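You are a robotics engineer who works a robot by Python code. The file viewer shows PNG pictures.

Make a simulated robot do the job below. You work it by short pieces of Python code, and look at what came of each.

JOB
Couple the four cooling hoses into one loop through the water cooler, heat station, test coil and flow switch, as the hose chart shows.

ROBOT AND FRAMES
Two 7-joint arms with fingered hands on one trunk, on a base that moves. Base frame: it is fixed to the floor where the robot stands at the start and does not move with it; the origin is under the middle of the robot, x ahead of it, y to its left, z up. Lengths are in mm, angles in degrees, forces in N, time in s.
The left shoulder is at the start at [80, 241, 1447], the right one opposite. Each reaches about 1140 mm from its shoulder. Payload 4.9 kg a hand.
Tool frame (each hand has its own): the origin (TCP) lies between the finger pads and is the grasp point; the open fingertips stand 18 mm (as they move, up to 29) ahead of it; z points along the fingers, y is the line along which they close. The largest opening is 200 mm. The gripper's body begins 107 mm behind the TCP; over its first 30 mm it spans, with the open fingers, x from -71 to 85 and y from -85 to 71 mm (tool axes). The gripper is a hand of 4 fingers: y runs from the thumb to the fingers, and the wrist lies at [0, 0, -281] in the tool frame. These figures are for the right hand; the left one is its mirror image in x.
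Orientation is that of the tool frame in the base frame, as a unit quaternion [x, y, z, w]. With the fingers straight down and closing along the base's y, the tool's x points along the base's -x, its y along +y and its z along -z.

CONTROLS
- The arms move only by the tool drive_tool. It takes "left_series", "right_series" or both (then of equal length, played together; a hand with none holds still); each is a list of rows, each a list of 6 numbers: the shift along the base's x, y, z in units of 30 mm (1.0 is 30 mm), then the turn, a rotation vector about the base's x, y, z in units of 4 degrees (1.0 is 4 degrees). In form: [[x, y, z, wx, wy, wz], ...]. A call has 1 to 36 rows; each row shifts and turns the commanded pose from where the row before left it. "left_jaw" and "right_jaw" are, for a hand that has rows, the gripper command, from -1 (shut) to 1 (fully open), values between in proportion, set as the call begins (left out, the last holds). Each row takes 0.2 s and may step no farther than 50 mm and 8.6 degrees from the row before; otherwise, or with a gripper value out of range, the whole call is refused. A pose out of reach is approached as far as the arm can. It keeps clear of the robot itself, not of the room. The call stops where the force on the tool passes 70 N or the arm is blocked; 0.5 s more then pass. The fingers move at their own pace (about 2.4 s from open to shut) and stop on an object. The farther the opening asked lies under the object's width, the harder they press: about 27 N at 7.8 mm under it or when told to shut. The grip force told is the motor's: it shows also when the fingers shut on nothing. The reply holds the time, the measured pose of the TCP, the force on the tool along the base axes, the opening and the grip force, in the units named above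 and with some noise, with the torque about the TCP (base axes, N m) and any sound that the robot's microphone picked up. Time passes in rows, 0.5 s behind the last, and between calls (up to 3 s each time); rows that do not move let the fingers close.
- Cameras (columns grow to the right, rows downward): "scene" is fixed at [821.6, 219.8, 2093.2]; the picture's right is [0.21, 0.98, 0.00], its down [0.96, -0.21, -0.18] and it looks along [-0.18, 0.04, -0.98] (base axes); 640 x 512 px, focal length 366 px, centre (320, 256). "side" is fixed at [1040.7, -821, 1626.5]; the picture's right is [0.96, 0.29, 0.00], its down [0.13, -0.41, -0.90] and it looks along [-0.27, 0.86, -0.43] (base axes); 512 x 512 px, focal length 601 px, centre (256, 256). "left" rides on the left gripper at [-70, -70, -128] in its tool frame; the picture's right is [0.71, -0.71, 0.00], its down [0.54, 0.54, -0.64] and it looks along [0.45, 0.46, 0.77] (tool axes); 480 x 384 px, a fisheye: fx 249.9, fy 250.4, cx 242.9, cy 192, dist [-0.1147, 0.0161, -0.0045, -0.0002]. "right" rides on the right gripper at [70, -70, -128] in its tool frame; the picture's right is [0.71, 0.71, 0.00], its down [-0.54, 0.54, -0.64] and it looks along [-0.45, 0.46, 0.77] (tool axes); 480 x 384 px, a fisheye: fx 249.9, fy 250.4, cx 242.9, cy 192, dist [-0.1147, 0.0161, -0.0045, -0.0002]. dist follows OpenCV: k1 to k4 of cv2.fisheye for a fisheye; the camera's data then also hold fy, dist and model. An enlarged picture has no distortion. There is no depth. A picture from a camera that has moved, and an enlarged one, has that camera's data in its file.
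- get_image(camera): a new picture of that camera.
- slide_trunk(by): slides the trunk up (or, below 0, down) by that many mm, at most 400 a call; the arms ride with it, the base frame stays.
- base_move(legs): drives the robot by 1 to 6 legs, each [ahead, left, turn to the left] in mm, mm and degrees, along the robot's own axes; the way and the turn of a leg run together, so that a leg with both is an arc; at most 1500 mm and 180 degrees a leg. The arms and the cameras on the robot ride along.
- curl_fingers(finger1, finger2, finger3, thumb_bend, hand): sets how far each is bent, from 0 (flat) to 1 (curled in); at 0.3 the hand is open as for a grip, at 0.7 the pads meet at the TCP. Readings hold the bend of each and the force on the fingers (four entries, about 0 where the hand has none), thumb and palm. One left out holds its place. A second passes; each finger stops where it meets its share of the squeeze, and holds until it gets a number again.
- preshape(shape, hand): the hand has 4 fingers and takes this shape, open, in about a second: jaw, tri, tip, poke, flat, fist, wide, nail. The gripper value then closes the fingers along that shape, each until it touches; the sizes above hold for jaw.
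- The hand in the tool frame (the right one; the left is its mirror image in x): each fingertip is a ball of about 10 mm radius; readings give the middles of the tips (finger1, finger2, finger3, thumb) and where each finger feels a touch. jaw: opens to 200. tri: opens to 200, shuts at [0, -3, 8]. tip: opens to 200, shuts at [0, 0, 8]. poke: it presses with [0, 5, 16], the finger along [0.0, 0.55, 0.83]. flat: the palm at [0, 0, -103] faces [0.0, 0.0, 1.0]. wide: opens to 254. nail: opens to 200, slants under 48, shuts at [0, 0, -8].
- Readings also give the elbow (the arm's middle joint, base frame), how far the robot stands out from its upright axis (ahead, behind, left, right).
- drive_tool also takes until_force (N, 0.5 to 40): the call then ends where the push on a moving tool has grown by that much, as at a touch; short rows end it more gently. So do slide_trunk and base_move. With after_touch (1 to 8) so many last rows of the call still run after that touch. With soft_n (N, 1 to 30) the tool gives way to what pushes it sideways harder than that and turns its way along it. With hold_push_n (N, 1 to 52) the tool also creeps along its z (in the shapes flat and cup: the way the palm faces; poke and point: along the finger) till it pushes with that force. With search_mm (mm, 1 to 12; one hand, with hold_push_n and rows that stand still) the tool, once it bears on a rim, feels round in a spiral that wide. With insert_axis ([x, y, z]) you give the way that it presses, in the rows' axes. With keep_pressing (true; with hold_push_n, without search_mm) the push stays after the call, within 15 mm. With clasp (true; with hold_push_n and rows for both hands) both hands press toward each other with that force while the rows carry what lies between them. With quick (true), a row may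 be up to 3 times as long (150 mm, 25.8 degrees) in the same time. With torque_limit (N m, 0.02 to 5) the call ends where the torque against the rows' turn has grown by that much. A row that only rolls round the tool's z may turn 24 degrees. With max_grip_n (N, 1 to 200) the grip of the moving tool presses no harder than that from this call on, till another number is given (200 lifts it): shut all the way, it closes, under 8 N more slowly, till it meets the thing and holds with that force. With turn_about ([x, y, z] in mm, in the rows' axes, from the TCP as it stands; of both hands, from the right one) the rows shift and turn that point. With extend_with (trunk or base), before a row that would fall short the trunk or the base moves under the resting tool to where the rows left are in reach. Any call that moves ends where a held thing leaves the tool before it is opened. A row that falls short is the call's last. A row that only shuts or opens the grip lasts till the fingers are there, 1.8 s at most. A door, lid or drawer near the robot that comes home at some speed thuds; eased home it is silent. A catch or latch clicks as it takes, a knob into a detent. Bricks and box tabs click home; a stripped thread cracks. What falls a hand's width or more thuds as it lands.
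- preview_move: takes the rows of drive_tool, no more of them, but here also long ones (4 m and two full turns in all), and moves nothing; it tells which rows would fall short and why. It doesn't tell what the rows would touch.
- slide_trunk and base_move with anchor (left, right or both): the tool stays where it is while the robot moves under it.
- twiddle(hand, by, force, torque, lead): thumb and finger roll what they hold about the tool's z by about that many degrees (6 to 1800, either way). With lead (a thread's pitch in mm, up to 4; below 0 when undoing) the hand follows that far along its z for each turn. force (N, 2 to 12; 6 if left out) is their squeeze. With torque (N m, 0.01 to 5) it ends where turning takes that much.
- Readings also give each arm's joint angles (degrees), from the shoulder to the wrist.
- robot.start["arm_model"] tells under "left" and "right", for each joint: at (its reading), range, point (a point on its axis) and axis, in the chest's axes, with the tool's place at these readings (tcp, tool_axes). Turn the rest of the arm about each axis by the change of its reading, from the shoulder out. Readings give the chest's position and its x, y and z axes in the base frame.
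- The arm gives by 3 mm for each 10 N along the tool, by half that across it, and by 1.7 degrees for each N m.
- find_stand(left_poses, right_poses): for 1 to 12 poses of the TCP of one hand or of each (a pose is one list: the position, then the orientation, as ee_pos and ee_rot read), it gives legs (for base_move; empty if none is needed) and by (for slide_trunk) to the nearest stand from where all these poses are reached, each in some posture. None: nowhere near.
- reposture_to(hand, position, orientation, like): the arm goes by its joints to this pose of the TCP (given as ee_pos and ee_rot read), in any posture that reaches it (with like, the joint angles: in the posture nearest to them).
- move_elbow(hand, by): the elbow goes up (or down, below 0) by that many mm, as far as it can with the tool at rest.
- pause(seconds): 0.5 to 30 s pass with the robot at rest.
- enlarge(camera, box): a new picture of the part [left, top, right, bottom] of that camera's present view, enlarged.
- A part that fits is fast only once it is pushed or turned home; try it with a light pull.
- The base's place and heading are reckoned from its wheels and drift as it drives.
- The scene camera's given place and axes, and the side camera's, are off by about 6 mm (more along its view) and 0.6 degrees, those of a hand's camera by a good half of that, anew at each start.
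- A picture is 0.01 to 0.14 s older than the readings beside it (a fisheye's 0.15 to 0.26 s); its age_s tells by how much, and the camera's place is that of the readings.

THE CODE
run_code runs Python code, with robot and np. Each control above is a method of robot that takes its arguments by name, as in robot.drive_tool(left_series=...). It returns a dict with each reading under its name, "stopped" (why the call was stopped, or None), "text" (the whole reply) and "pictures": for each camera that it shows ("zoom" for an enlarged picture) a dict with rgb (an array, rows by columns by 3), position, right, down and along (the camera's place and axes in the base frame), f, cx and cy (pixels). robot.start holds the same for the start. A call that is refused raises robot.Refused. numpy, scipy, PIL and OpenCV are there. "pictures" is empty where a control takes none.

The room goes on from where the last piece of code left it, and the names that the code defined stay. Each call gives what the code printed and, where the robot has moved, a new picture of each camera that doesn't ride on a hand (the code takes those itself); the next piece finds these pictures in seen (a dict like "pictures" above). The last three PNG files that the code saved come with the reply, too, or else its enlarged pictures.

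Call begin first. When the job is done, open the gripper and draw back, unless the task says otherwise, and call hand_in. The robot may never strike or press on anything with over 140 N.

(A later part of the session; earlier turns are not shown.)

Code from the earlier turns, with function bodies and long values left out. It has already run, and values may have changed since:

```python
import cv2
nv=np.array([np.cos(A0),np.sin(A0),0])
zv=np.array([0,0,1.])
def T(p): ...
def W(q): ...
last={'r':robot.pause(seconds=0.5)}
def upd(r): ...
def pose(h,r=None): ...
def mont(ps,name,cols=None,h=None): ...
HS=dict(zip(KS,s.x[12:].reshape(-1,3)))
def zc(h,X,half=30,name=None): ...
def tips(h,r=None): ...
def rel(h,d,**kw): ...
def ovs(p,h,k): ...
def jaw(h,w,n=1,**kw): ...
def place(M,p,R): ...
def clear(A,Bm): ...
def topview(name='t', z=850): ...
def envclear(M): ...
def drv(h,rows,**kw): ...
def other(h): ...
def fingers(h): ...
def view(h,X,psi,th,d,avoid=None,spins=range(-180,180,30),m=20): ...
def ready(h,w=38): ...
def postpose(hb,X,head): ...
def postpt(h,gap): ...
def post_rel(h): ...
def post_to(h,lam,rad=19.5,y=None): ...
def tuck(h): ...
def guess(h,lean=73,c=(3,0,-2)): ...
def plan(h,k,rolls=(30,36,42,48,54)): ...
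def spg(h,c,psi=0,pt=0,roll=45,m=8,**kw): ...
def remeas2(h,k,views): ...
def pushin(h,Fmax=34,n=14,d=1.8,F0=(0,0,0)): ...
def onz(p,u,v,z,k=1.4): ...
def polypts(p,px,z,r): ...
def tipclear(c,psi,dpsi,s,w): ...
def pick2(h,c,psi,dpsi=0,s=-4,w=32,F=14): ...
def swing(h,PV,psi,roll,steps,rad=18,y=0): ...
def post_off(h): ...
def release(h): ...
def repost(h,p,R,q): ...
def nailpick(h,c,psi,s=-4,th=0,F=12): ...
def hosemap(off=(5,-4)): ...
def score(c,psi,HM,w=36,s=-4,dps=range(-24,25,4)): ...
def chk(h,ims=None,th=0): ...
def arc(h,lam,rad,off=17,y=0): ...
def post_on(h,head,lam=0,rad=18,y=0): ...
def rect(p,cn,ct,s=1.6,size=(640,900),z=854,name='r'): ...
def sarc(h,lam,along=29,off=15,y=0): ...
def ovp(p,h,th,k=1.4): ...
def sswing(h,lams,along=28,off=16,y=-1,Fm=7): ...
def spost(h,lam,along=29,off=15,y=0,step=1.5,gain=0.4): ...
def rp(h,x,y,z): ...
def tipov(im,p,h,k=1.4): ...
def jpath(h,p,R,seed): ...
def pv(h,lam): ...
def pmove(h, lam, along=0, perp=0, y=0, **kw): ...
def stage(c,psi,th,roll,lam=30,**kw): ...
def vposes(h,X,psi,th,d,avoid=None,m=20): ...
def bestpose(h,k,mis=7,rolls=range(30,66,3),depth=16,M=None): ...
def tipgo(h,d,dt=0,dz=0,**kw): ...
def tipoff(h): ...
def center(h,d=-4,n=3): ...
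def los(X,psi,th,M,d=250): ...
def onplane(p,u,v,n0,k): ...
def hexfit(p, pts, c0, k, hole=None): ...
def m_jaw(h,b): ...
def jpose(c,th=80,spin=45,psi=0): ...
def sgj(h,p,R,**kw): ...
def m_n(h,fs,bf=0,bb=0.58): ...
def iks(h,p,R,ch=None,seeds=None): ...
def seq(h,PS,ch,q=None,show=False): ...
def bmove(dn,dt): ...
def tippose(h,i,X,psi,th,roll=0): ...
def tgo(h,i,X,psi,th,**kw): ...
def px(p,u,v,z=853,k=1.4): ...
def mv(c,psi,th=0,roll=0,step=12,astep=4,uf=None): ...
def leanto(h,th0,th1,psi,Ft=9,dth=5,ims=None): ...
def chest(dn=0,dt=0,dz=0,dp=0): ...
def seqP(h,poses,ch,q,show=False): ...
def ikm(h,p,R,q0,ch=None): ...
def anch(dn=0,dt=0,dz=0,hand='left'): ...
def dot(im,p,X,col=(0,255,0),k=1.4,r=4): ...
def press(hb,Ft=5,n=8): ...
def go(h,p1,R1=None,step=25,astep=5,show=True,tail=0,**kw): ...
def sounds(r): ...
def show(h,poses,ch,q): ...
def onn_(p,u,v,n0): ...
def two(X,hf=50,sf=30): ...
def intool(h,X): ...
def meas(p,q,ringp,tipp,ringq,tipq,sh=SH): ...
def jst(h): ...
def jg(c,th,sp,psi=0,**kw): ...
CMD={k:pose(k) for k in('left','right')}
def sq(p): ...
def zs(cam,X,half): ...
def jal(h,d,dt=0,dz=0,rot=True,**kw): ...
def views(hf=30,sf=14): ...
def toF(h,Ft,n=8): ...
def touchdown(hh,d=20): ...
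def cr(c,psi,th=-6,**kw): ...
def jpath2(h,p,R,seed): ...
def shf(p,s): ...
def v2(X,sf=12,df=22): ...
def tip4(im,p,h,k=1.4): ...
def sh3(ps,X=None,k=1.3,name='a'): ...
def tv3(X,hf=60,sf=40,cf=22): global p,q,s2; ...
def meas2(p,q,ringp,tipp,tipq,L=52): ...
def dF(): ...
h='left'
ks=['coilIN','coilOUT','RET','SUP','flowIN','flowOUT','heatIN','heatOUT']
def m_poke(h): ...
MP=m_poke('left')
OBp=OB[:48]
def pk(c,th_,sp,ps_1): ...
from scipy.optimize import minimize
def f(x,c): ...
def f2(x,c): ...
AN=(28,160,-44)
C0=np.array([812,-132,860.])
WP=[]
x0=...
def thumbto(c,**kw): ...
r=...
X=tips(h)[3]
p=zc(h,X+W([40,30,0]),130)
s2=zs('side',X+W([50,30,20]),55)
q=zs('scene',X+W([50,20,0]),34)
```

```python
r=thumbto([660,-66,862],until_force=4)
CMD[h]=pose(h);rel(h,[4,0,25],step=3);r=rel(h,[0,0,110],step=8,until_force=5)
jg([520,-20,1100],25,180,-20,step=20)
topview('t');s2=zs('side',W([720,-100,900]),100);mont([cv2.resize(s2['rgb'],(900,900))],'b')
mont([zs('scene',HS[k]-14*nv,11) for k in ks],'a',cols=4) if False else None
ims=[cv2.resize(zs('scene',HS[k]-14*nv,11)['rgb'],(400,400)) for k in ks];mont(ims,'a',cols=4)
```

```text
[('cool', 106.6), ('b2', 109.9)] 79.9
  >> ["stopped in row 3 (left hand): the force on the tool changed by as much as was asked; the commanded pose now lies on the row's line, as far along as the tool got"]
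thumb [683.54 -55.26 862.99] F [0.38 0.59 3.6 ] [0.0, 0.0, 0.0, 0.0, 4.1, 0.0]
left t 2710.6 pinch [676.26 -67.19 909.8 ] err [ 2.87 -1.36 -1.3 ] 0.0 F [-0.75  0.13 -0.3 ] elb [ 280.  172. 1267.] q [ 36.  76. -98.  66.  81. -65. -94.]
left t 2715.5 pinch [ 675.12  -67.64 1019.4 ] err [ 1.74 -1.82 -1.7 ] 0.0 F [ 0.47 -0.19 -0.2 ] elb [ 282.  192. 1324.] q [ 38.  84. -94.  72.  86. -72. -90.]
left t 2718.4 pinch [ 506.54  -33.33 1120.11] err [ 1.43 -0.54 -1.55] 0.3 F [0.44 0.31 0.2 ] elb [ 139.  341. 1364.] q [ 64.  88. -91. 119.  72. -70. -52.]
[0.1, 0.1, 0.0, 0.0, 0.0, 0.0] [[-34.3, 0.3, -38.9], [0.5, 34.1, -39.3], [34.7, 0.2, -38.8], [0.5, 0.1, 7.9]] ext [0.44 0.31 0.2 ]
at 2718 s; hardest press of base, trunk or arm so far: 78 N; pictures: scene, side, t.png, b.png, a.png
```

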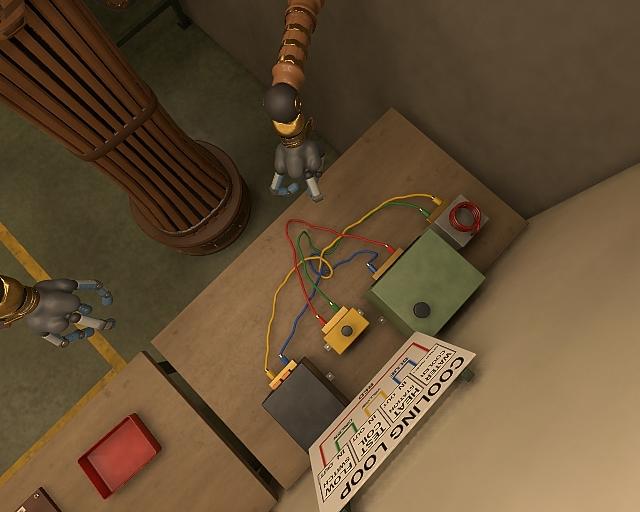

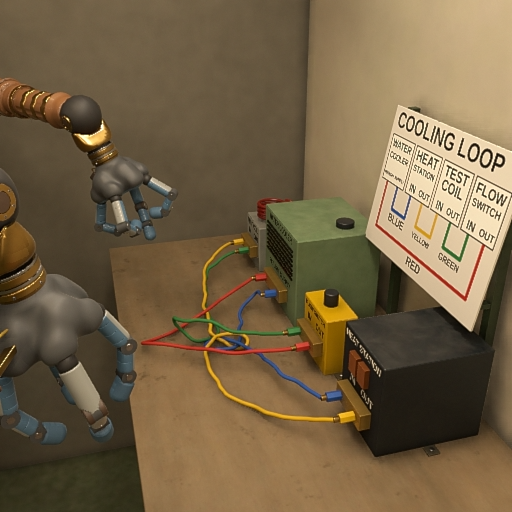

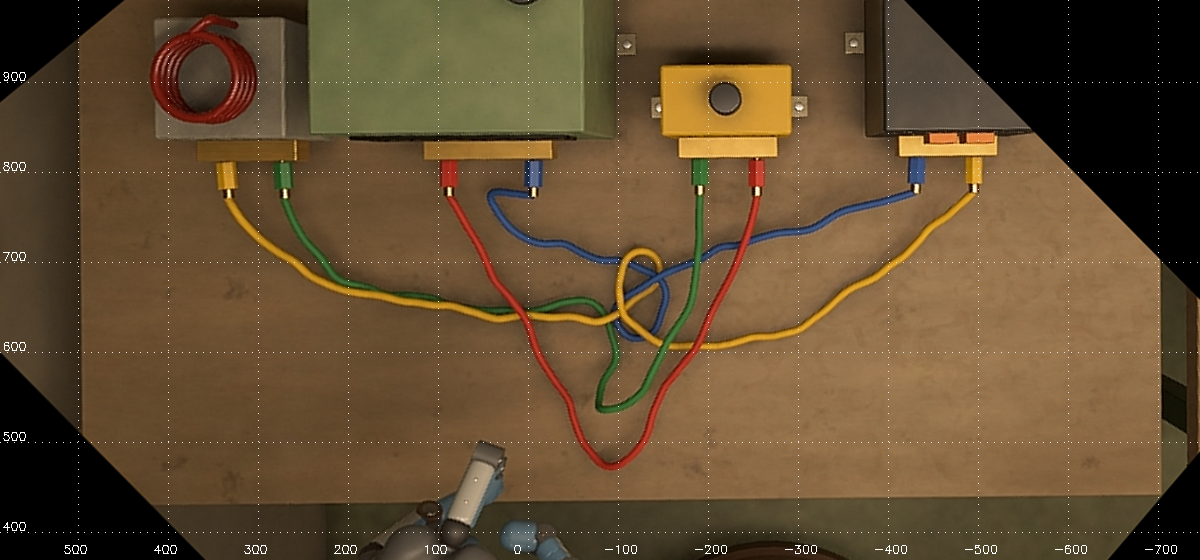

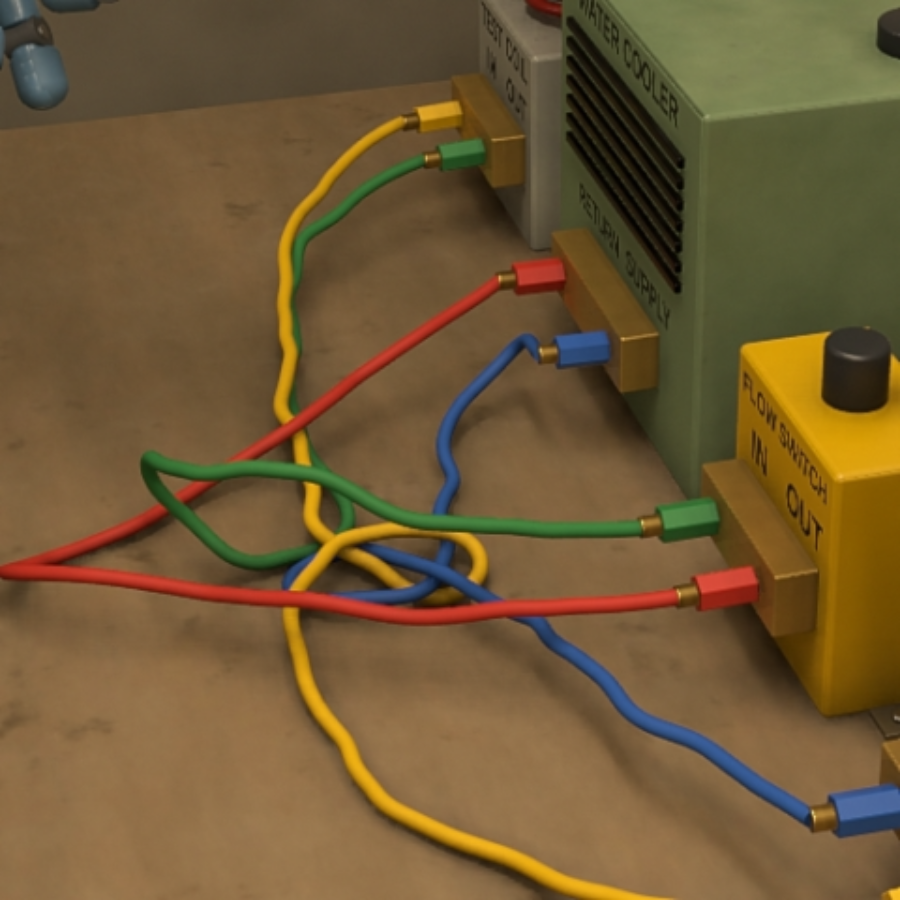

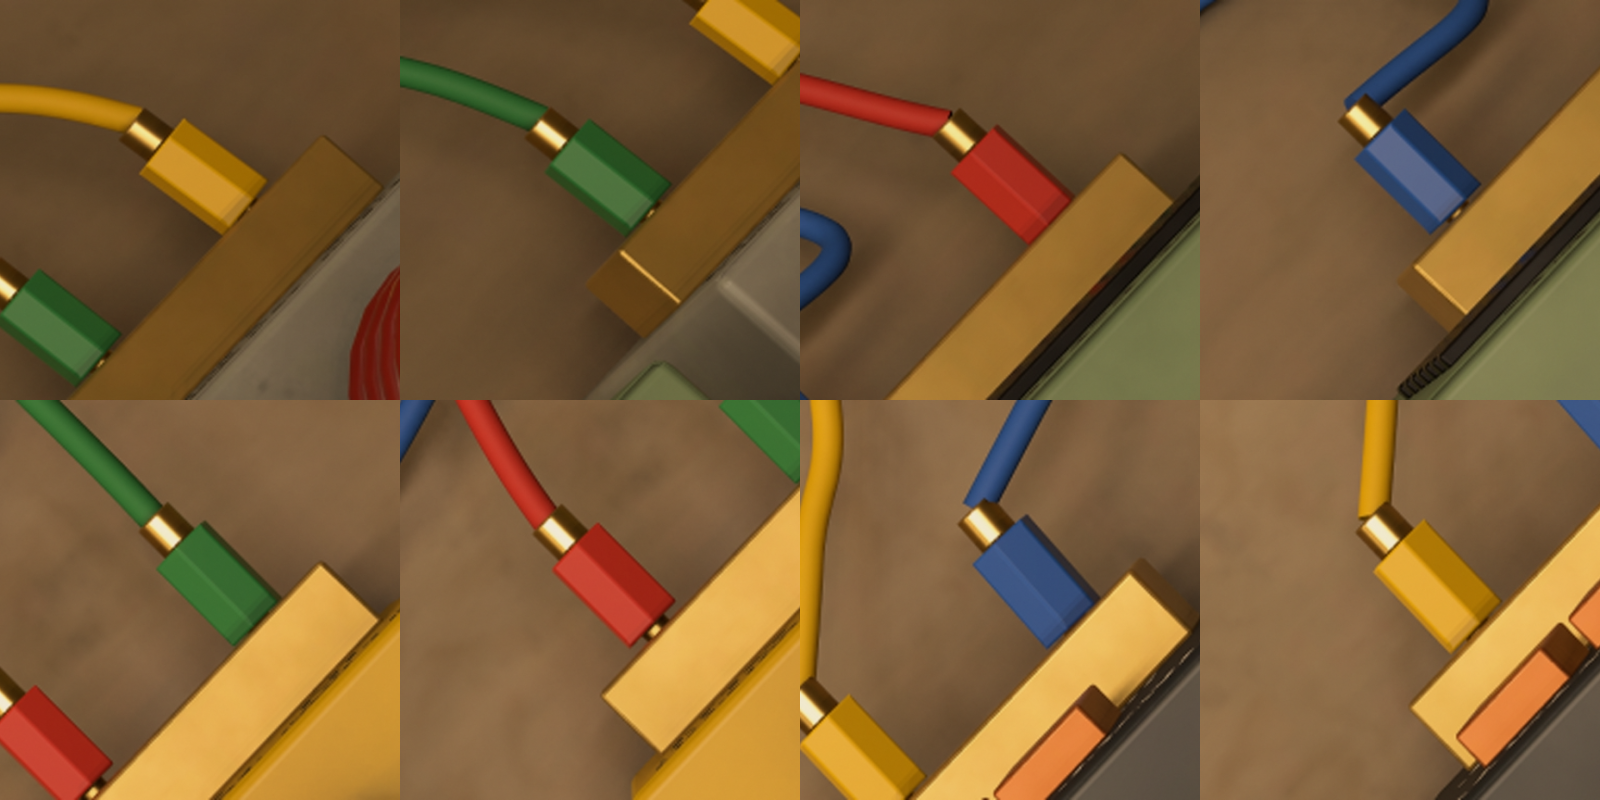

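```python
CUR='SUP';S=T(HS[CUR]);print(S)
AN=(42,180,-8)
cS=S+[-2.5-38-10-12,0,0]
for d in (60,30,0):print(pk(cS+[0,0,d],*AN))
print(pk(cS+[16,0,0],*AN))
jg(cS+[-50,0,110],*AN,step=20)
jg(cS+[-5,0,25],*AN,step=10)
jg(cS,*AN,step=4,tail=3,until_force=4);print('thumb',T(tips(h)[3])-S)
X=HS[CUR]-40*nv;p=zc(h,X,60);q,s2=v2(X,14,26);sh3([p,q,s2])
```

```text
[821.   -21.62 907.  ]
(('cool', 45.9), 47.1, 125.5, 94.6)
(('cool', 45.9), 20.5, 101.2, 64.6)
(('cool', 45.9), 5.5, 80.2, 34.6)
(('cool', 29.9), -10.5, 85.2, 34.6)
left t 2721.3 pinch [ 693.01  -36.9  1031.3 ] err [ 2.3  -0.64 -3.75] 0.5 F [-0.5   0.33  0.2 ] elb [ 198.  272. 1264.] q [ 53.  76. -95.  96.  45. -55. -42.]
[0.0, 0.1, 0.1, 0.0, 0.1, 0.1] [[-34.3, 0.3, -38.9], [0.5, 34.1, -39.3], [34.7, 0.2, -38.8], [0.5, 0.1, 7.9]] ext [-0.5   0.33  0.2 ]
left t 2723.8 pinch [739.74 -36.36 947.4 ] err [ 4.03 -0.11 -2.65] 0.5 F [ 0.42 -0.27 -0.5 ] elb [ 223.  233. 1226.] q [ 47.  71. -97.  82.  44. -46. -46.]
[0.0, 0.0, 0.1, 0.0, 0.0, 0.1] [[-34.3, 0.3, -38.9], [0.5, 34.1, -39.3], [34.7, 0.2, -38.8], [0.5, 0.1, 7.9]] ext [ 0.42 -0.27 -0.5 ]
left t 2726.2 pinch [743.41 -36.96 921.7 ] err [ 2.7  -0.7  -3.35] 0.5 F [-0.81  0.41  0.7 ] elb [ 221.  227. 1212.] q [ 46.  69. -98.  79.  42. -44. -46.]
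[0.1, 0.1, 0.0, 0.0, 0.0, 0.0] [[-34.3, 0.3, -38.9], [0.5, 34.1, -39.3], [34.7, 0.2, -38.8], [0.5, 0.1, 7.9]] ext [ 0.3  -0.1   0.13]
thumb [-59.53  -0.91  -2.94]
at 2726 s; hardest press of base, trunk or arm so far: 78 N; pictures: scene, side, a.png
```

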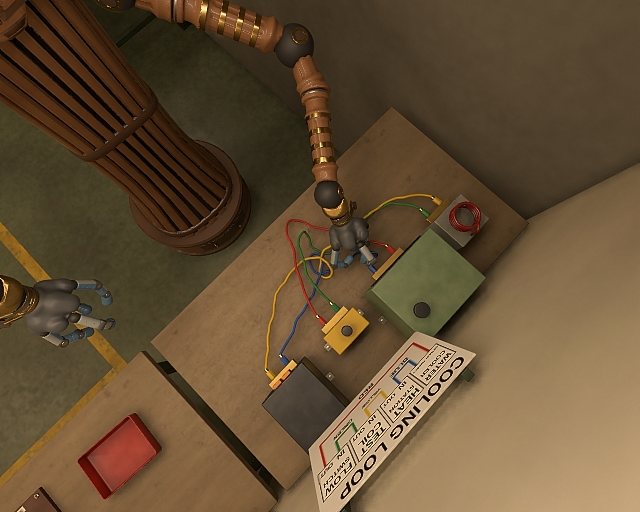

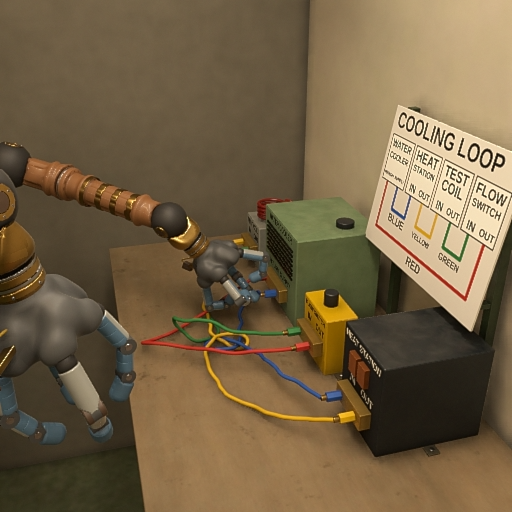

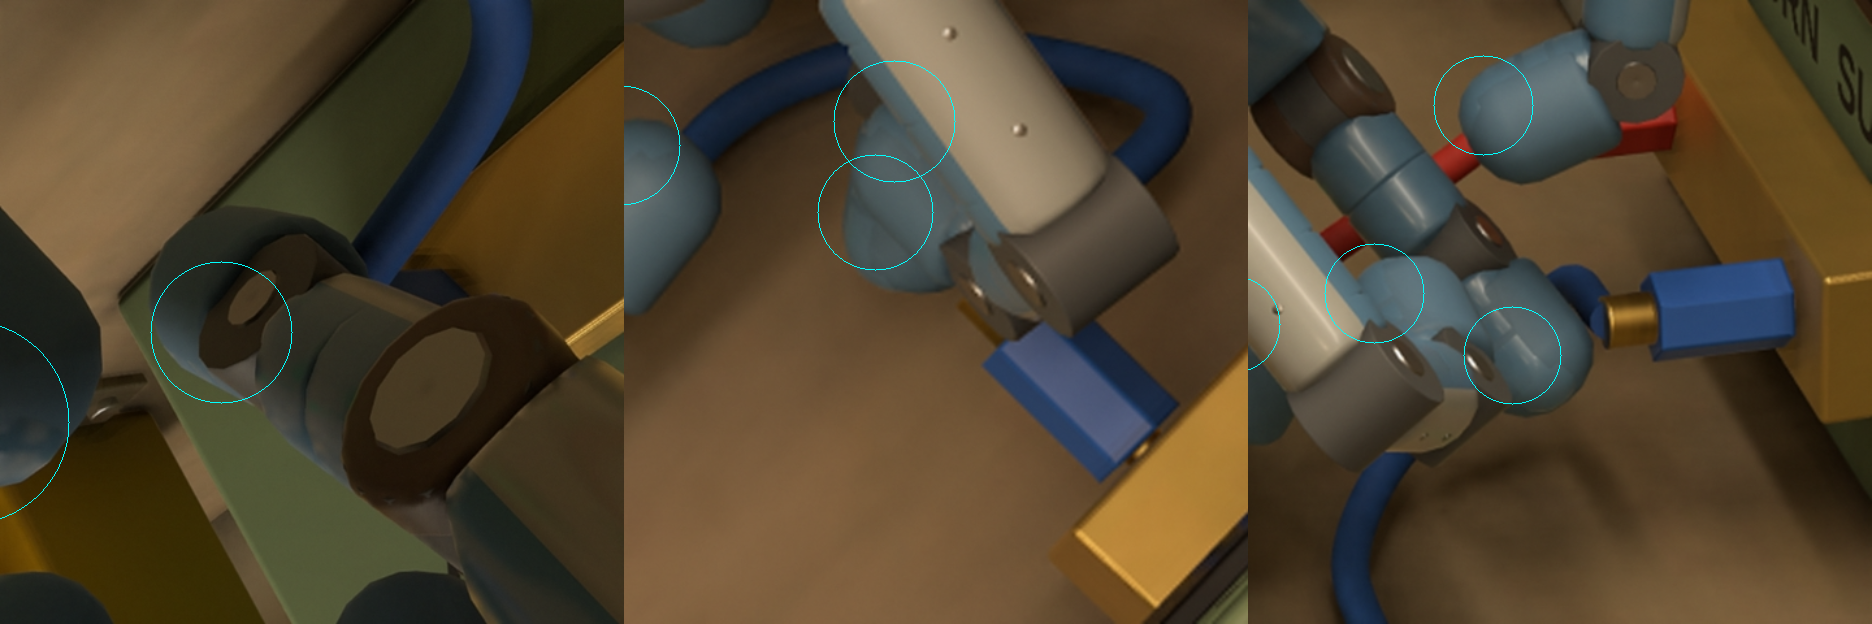

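```python
rel(h,[0,0.5,3.5],step=2,tail=1,show=False)
r=rel(h,[10,0,0],step=1,until_force=4,show=False);upd(robot.pause(seconds=0.5))
for i in range(9):
    r=last['r'];F=T(r[h+'_mean force']);print(T(tips(h)[3])-S,F,r[h+'_finger forces'])
    if F[0]<-15:break
    rel(h,[1.6,0,0],step=1,tail=2,show=False)
q,s2=v2(HS[CUR]-25*nv,12,22)
rel(h,[-22,0,0],step=3,tail=2,show=False)
q2,s3=v2(HS[CUR]-25*nv,12,22);mont([q,s2,q2],'a')
```

```text
>> ["stopped in row 8 (left hand): the force on the tool changed by as much as was asked; the commanded pose now lies on the row's line, as far along as the tool got"]
[-56.5    0.08   1.1 ] [-3.11 -0.28  0.13] [0.0, 0.0, 0.0, 0.1, 0.8, 0.0]
[-55.97   0.34   0.9 ] [-4.59  0.    0.03] [0.0, 0.1, 0.1, 0.0, 2.5, 0.0]
[-54.31   0.03  -0.52] [-6.55  0.88  0.01] [0.0, 0.1, 0.0, 0.0, 5.6, 0.0]
[-55.29  -0.15   0.  ] [-9.57  0.87  0.47] [0.0, 0.1, 0.0, 0.1, 7.0, 0.1]
[-53.42  -2.2   -0.9 ] [-11.78   0.48  -0.1 ] [0.0, 0.0, 0.0, 0.0, 10.9, 0.0]
[-52.98   0.54   0.75] [-14.44   1.02   0.57] [0.0, 0.0, 0.0, 0.0, 11.7, 0.1]
[-52.87  -0.87  -0.34] [-20.35   2.23   0.16] [0.1, 0.0, 0.1, 0.1, 20.7, 0.0]
at 2738 s; hardest press of base, trunk or arm so far: 78 N; pictures: scene, side, a.png
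```

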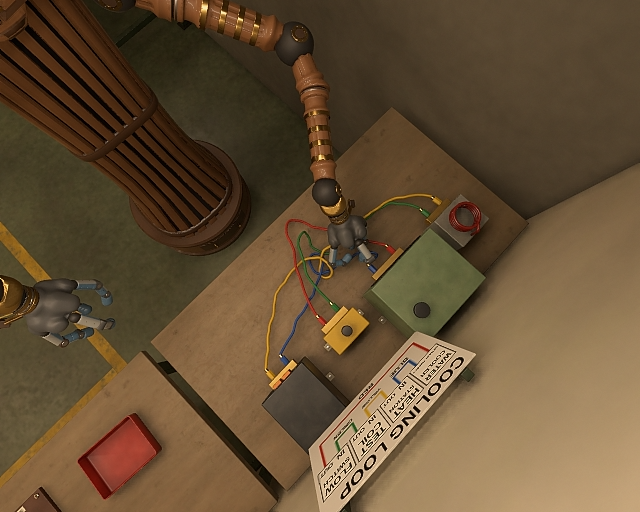

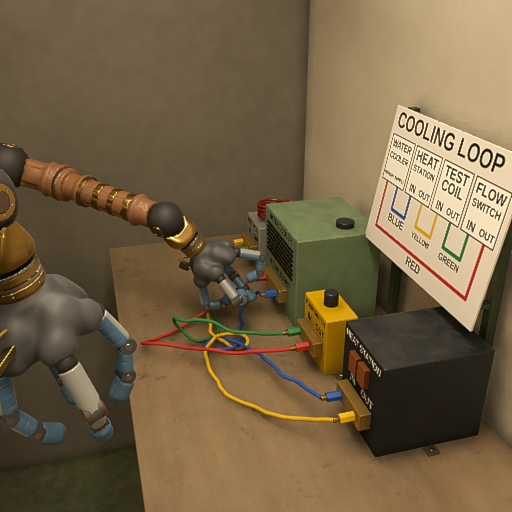

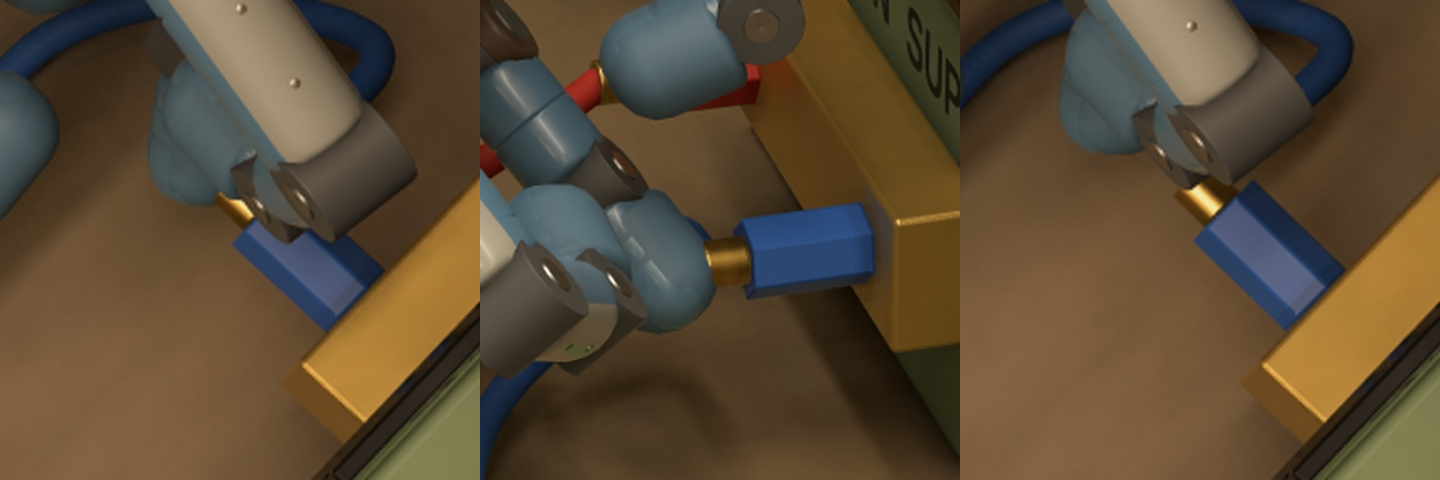

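```python
rel(h,[-20,0,100],step=12,show=False)
jg([620,-120,1100],42,230,0,step=20)
upd(robot.preshape(shape='jaw',hand=h));jaw(h,46,8,max_grip_n=200);CMD[h]=pose(h);jst(h)
CUR='flowOUT';S=T(HS[CUR])
jg([680,-240,1060],55,300,0,step=20)
jg(S+[-38,0,70],70,315,0,step=12)
r=jg(S+[-33,0,0],70,315,0,step=5,tail=3,until_force=6);print(T(tips(h).mean(0))-S)
X=HS[CUR]-25*nv;p=zc(h,X,50);SHS=W([-1.2,-7,0]);SHD=W([-4.8,3.2,1.7]);q,s2=v2(X,14,26);sh3([p,q,s2])
```

```text
left t 2742.4 pinch [ 594.14 -130.38 1107.99] err [-0.66  0.53 -1.05] 0.2 F [ 0.17 -0.47  0.9 ] elb [ 244.  249. 1397.] q [  46.   93. -101.  115.   45.  -68.  -57.]
[0.1, 0.0, 0.0, 0.0, 0.0, 0.0] [[-34.3, 0.3, -38.9], [0.5, 34.1, -39.3], [34.7, 0.2, -38.8], [0.0, -0.7, 8.1]] ext [ 0.17 -0.47  0.9 ]
[0.0, 0.0, 0.0, 0.0, 0.1, 0.1] [[-31.8, -0.4, 7.1], [0.3, 32.6, 7.2], [32.5, -0.2, 7.9], [0.6, -33.1, 8.0]] ext [ 0.01 -0.03  0.05]
left t 2751.3 pinch [ 681.22 -244.49 1060.13] err [ 1.56 -4.   -0.09] 0.2 F [-0.33 -0.14 -0.8 ] elb [ 322.   85. 1452.] q [  22.  102. -122.  103.   31.  -62.  -97.]
[0.0, 0.0, 0.0, 0.0, 0.1, 0.1] [[-31.8, -0.4, 7.1], [0.3, 32.6, 7.2], [32.5, -0.2, 7.9], [0.6, -33.1, 8.0]] ext [-0.33 -0.14 -0.8 ]
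left t 2754.3 pinch [ 781.9  -260.32  976.68] err [-0.68 -3.07 -0.34] 0.2 F [-0.11 -0.17 -0.3 ] elb [ 335.   31. 1323.] q [  15.   86. -127.   80.    6.  -60. -103.]
[0.1, 0.0, 0.0, 0.1, 0.1, 0.0] [[-31.8, -0.4, 7.1], [0.3, 32.6, 7.2], [32.5, -0.2, 7.9], [0.6, -33.1, 8.0]] ext [-0.11 -0.17 -0.3 ]
left t 2758.1 pinch [ 787.49 -258.43  904.54] err [-0.07 -1.23 -2.44] 0.3 F [ 0.19 -2.27  1.9 ] elb [ 328.   20. 1256.] q [  13.   77. -124.   70.   -1.  -57. -103.]
[0.1, 0.0, 0.0, 0.1, 0.0, 0.1] [[-31.8, -0.4, 7.1], [0.3, 32.6, 7.2], [33.2, -0.6, 7.8], [0.6, -33.1, 8.0]] ext [ 0.89 -2.13  2.6 ]
[-33.58  -1.88  -2.44]
at 2758 s; hardest press of base, trunk or arm so far: 78 N; pictures: scene, side, a.png
```

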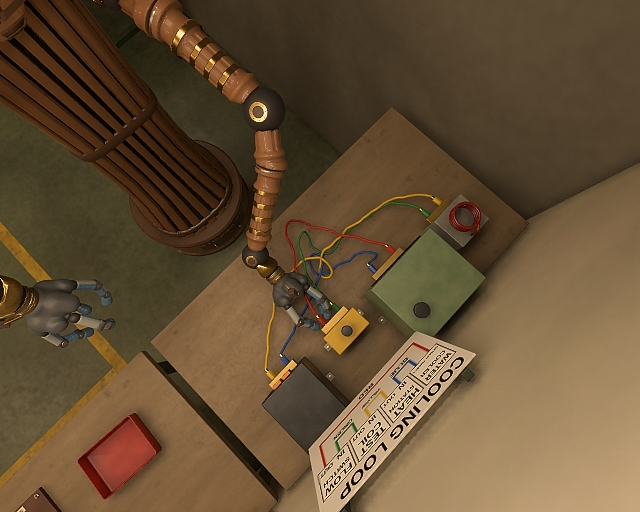

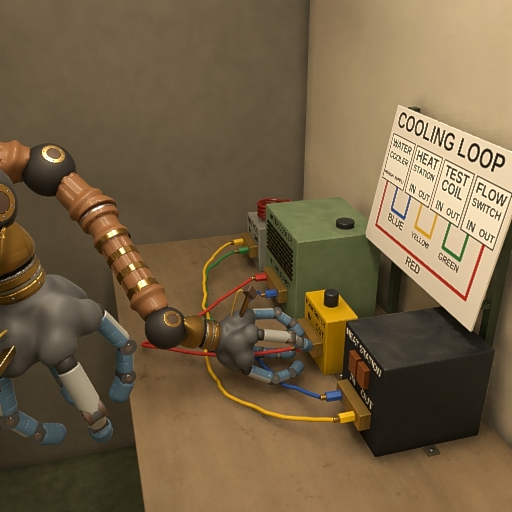

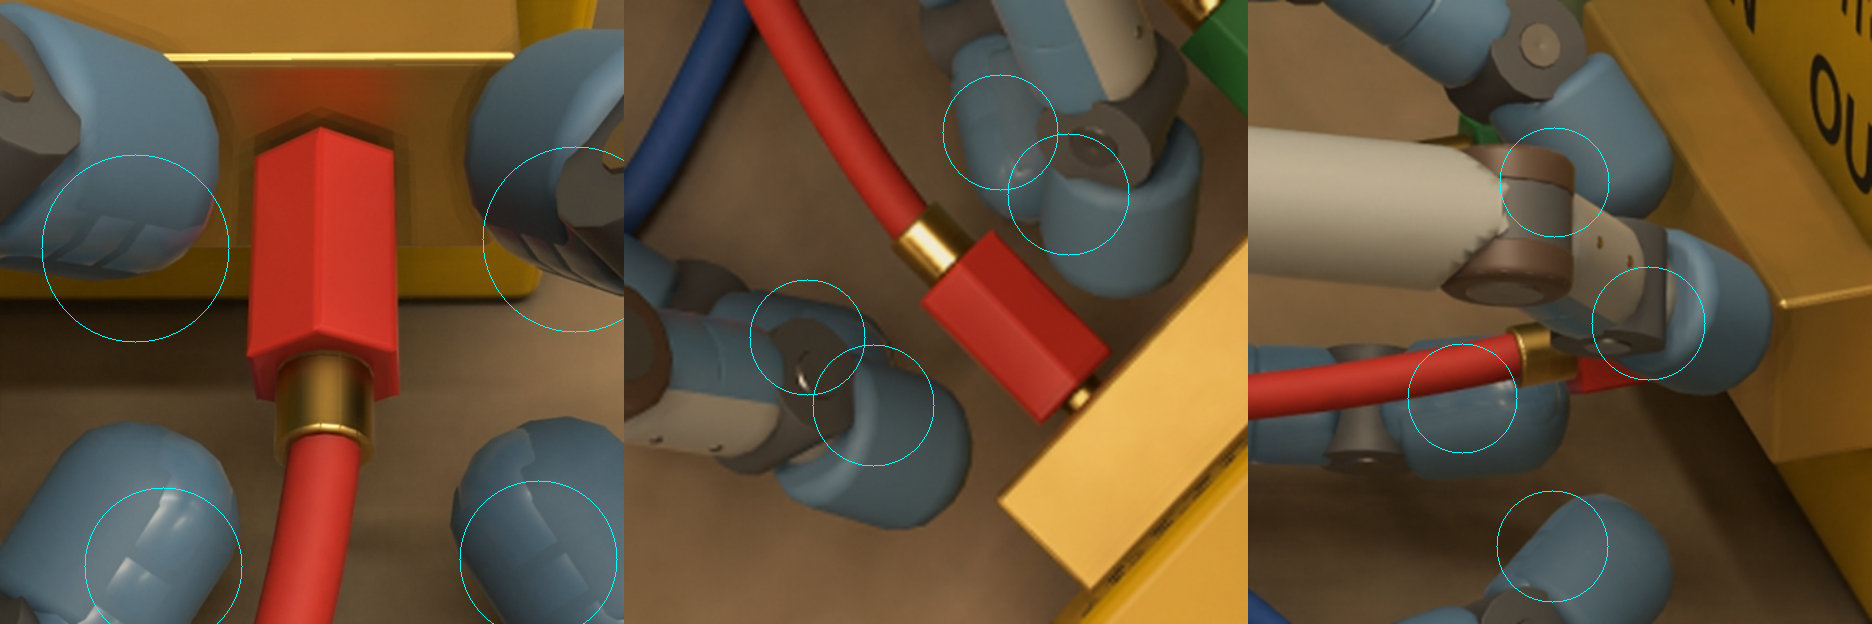

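```python
def cen(tg,n=2):
    for i in range(n):
        e=np.array(tg)-T(tips(h).mean(0))
        if np.abs(e).max()<1:break
        rel(h,0.9*e,step=2,tail=2,show=False)
    print('at',T(tips(h).mean(0))-S)
def pushhome(Fm=21):
    drv(h,[[0]*6]*12,left_jaw=-1,max_grip_n=5);jst(h)
    drv(h,[[0]*6]*4,left_jaw=-1,max_grip_n=200);jst(h);print('w',last['r']['left_gripper_width'])
    F0=T(last['r'][h+'_mean force'])
    for i in range(12):
        F=T(last['r'][h+'_mean force']);print(T(tips(h).mean(0))-S,F)
        if F[0]<-Fm:break
        rel(h,[1.6,np.clip(F[1]*0.15,-0.7,0.7),np.clip(F[2]*0.15,-0.7,0.7)],step=1,tail=2,show=False)
    for i in range(8):
        F=T(last['r'][h+'_mean force'])
        if F[0]>-4:break
        rel(h,[max(-3,(F[0]+2)*0.25),0,0],step=1.5,tail=2,show=False)
    print('unloaded',T(last['r'][h+'_mean force']))
cen(S+[-30,0,4])
pushhome()
q,s2=v2(HS[CUR]-15*nv,12,22);mont([q,s2],'a')
```

```text
at [-29.12   0.9    3.58]
[3.5, 5.8, 5.1, 0.0, 7.3, 0.1] [[-14.8, -0.1, 8.3], [-0.3, 17.6, 9.0], [18.7, -0.4, 8.4], [-0.5, -15.0, 8.7]] ext [-0.52 -0.02  1.1 ]
[21.0, 24.1, 23.6, 0.0, 27.0, 0.0] [[-13.1, 0.2, 5.9], [-1.4, 17.5, 8.1], [18.2, -0.1, 7.7], [0.5, -15.2, 7.9]] ext [ 1.22 -0.29  1.77]
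w 12.1
[-29.85   0.26   3.7 ] [ 1.22 -0.29  1.77]
[-29.97   0.04   3.37] [-0.37  0.77  1.88]
[-28.55   1.01   4.11] [-4.75  0.74  1.86]
[-28.08   1.03   4.31] [-6.71  0.19  0.72]
[-28.35   1.07   4.25] [-10.26   0.83   2.22]
[-28.23  -0.73   4.52] [-12.44   0.62   2.68]
[-26.52   0.43   3.82] [-13.61   0.98   2.76]
[-26.23   0.35   4.  ] [-17.06   1.31   1.34]
[-26.15   0.28   3.99] [-19.1    0.97   1.69]
[-26.01   0.3    4.09] [-22.39   1.52   2.59]
unloaded [-3.56 -0.95 -0.67]
at 2776 s; hardest press of base, trunk or arm so far: 78 N; pictures: scene, side, a.png
```

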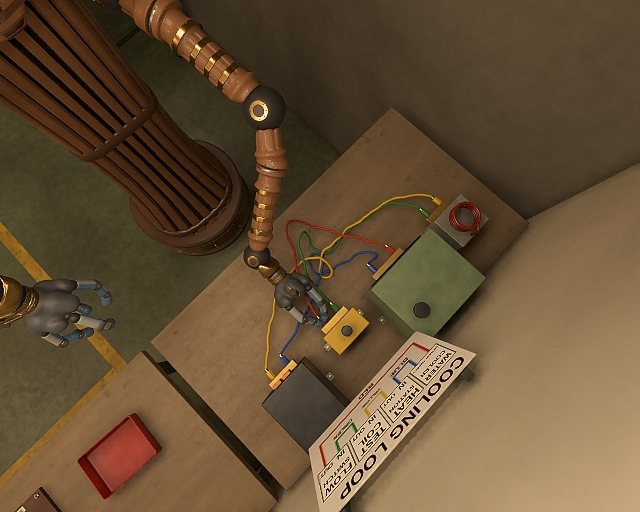

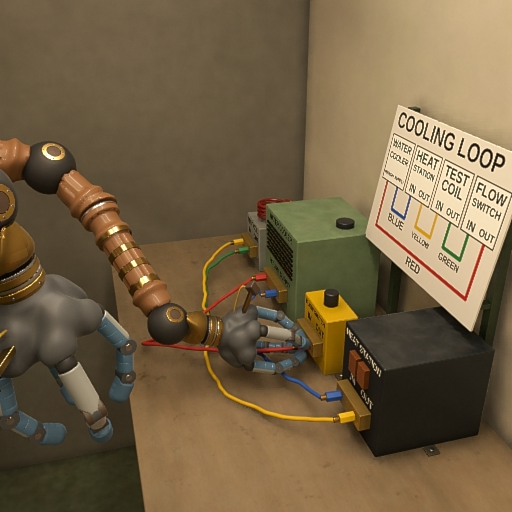

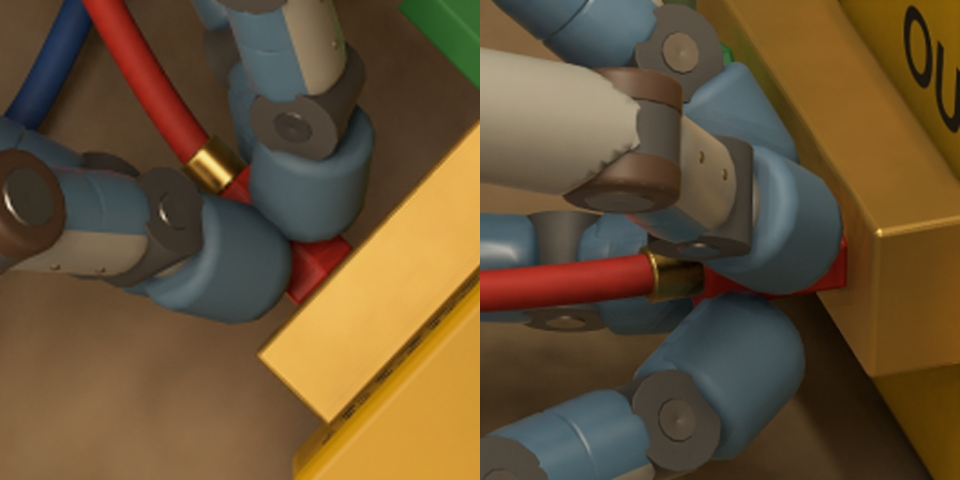

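```python
jaw(h,46,6);rel(h,[0,0,20],step=3,show=False);rel(h,[-6,0,50],step=5,tail=1);jst(h)
jg([700,-220,1060],58,315,0,step=12)
ql=np.array(last['r']['left_joint angles'])
for k in('coilOUT','coilIN'):
  S=T(HS[k]);print(k,S)
  for dn,dt in((0,0),(50,0)):
    print(dn,dt);show('left',[jpose(W(c_),a1,a2,a3) for c_,a1,a2,a3 in(([680,0,1080],60,315,0),([720,200,1040],68,315,0),(S+[-38,0,70],72,315,0),(S+[-27,0,4],72,315,0))],chest(dn,dt),ql)
  print(envclear(place(m_jaw(h,0.61),*jpose(W(S+[-30,0,4]),72,315,0))))
mont([zs('scene',HS[k]-14*nv,11) for k in ('flowOUT','SUP')],'a')
```

```text
left t 2782.8 pinch [ 791.16 -254.97  984.78] err [ 0.39 -0.56 -1.17] 0.1 F [-0.03  0.5   0.1 ] elb [ 333.   45. 1311.] q [  16.   84. -123.   79.    5.  -59. -107.]
[0.0, 0.1, 0.1, 0.1, 0.1, 0.1] [[-32.7, 1.0, 7.8], [-0.5, 31.3, 7.9], [32.8, -0.1, 7.7], [-0.1, -32.7, 8.4]] ext [-0.03  0.5   0.1 ]
left t 2785.8 pinch [ 702.33 -219.88 1058.18] err [ 1.83  0.43 -2.34] 0.2 F [0.39 0.23 0.  ] elb [ 315.  120. 1416.] q [  26.   97. -119.  102.   24.  -63. -116.]
[0.1, 0.1, 0.0, 0.0, 0.1, 0.0] [[-32.7, 1.0, 7.8], [-0.5, 31.3, 7.9], [32.8, -0.1, 7.7], [-0.1, -32.7, 8.4]] ext [0.39 0.23 0.  ]
coilOUT [821.  244.8 907. ]
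0 0
[ 673.    0. 1084.] [  51.  102. -121.  111.   13.  -49. -115.] 0.0 [ 212.  270. 1451.]
[ 713.  200. 1043.] [  66.   88. -119.   94.  -11.  -28. -115.] 0.0 [ 120.  346. 1349.]
[775. 245. 979.] [  63.   72. -109.   72.  -26.  -16. -115.] 0.0 [ 134.  310. 1234.]
[786. 245. 913.] [  59.   61.  -99.   61.  -38.   -9. -116.] 0.0 [ 137.  267. 1160.]
50 0
[ 673.    0. 1084.] [  54.  102. -122.  119.   11.  -53. -113.] 0.0 [ 242.  288. 1456.]
[ 713.  200. 1043.] [  71.   90. -121.  102.  -14.  -32. -112.] 0.0 [ 138.  364. 1363.]
[775. 245. 979.] [  68.   76. -114.   82.  -30.  -21. -110.] 0.0 [ 150.  338. 1253.]
[786. 245. 913.] [  66.   65. -109.   72.  -40.  -16. -109.] 0.0 [ 152.  305. 1183.]
[('b4', 14.4), ('table', 24.0), ('coilb', 34.4)]
coilIN [821.  304.8 907. ]
0 0
[ 673.    0. 1084.] [  51.  102. -121.  111.   13.  -49. -115.] 0.0 [ 212.  270. 1451.]
[ 713.  200. 1043.] [  66.   88. -119.   94.  -11.  -28. -115.] 0.0 [ 120.  346. 1349.]
[775. 305. 979.] [  64.   69. -102.   65.  -26.   -6. -121.] 0.0 [ 121.  310. 1213.]
[786. 305. 913.] [  57.   70. -115.   53.  -82.  -13.  -54.] 0.1 [ 165.  278. 1215.]
50 0
[ 673.    0. 1084.] [  54.  102. -122.  119.   11.  -53. -113.] 0.0 [ 242.  288. 1456.]
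[ 713.  200. 1043.] [  71.   90. -121.  102.  -14.  -32. -112.] 0.0 [ 138.  364. 1363.]
[775. 305. 979.] [  71.   72. -108.   76.  -31.  -11. -114.] 0.0 [ 128.  340. 1228.]
[786. 305. 913.] [  69.   60.  -99.   65.  -40.   -4. -119.] 0.0 [ 133.  297. 1152.]
[('b4', 14.4), ('table', 24.0), ('coilb', 34.4)]
at 2786 s; hardest press of base, trunk or arm so far: 78 N; pictures: scene, side, a.png
```

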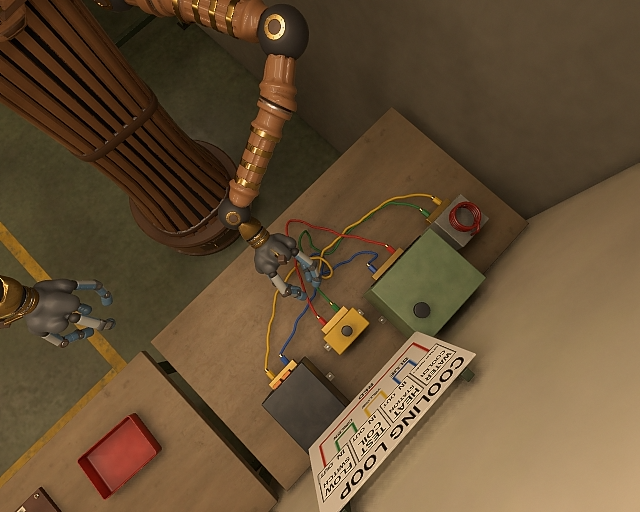

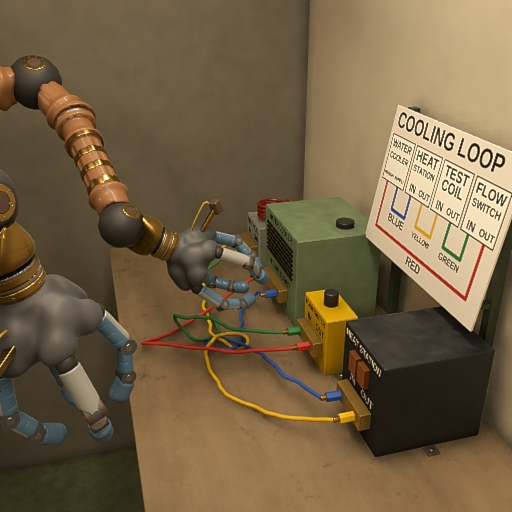

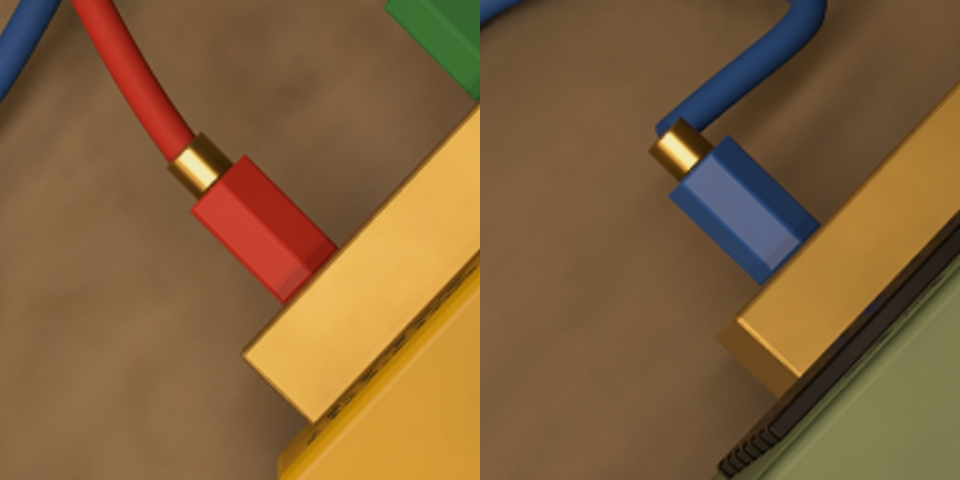

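```python
CUR='coilOUT';S=T(HS[CUR])
jg([680,0,1080],60,315,0,step=20);jg([720,200,1040],66,315,5,step=20)
jg(S+[-42,0,70],68,315,8,step=10,tail=2)
p0=zc(h,HS[CUR]-20*nv,70);print(T(tips(h).mean(0))-S)
im=ovs(p0,h,CUR) if False else dot(cv2.resize(p0['rgb'],None,fx=1.4,fy=1.4),p0,np.array([HS[CUR]-40*nv,HS[CUR]-2*nv]))
r=jg(S+[-36,0,8],68,315,8,step=5,tail=3,until_force=5);print(T(tips(h).mean(0))-S)
X=HS[CUR]-25*nv;p=zc(h,X,50);SHS=W([2.2,-6.1,-1.9]);SHD=W([-6.2,2.9,1.8]);q,s2=v2(X,14,22);sh3([p,q,s2]);mont([im],'b')
```

```text
left t 2788.8 pinch [ 682.55    0.62 1077.64] err [ 2.06  0.95 -2.9 ] 0.3 F [-0.03  0.14 -0.1 ] elb [ 210.  273. 1452.] q [  51.  102. -121.  111.   13.  -49. -115.]
[0.0, 0.1, 0.1, 0.0, 0.0, 0.0] [[-32.7, 1.0, 7.8], [-0.5, 31.3, 7.9], [32.8, -0.1, 7.7], [-0.1, -32.7, 8.4]] ext [-0.03  0.14 -0.1 ]
left t 2791.9 pinch [ 721.93  198.82 1036.94] err [ 1.48 -0.93 -3.65] 0.3 F [-0.67  0.08 -0.6 ] elb [ 145.  339. 1379.] q [  62.   93. -123.   96.   -5.  -36. -111.]
[0.0, 0.0, 0.1, 0.0, 0.0, 0.0] [[-32.7, 1.0, 7.8], [-0.5, 31.3, 7.9], [32.8, -0.1, 7.7], [-0.1, -32.7, 8.4]] ext [-0.67  0.08 -0.6 ]
left t 2794.4 pinch [780.78 245.34 976.2 ] err [ 1.34  0.78 -1.4 ] 0.6 F [-0.45  0.77 -0.6 ] elb [ 173.  306. 1308.] q [  58.   83. -121.   77.  -12.  -29. -109.]
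[0.0, 0.1, 0.1, 0.1, 0.0, 0.0] [[-32.7, 1.0, 7.8], [-0.5, 31.3, 7.9], [32.8, -0.1, 7.7], [-0.1, -32.7, 8.4]] ext [ 0.17  0.17 -0.03]
[-40.63   0.78  68.79]
  >> ["stopped in row 12 (left hand): the force on the tool changed by as much as was asked; the commanded pose now lies on the row's line, as far along as the tool got"]
left t 2797.4 pinch [787.31 245.94 928.46] err [ 1.77  1.14 13.2 ] 1.4 F [1.16 0.32 5.3 ] elb [ 176.  292. 1265.] q [  56.   78. -120.   71.  -18.  -28. -108.]
[0.1, 0.0, 0.0, 0.0, 0.1, 0.1] [[-32.7, 1.0, 7.8], [-0.4, 32.0, 8.4], [32.8, -0.1, 7.7], [-0.1, -32.7, 8.4]] ext [1.16 0.32 5.3 ]
[-34.15   1.26  21.22]
at 2797 s; hardest press of base, trunk or arm so far: 78 N; pictures: scene, side, a.png, b.png
```

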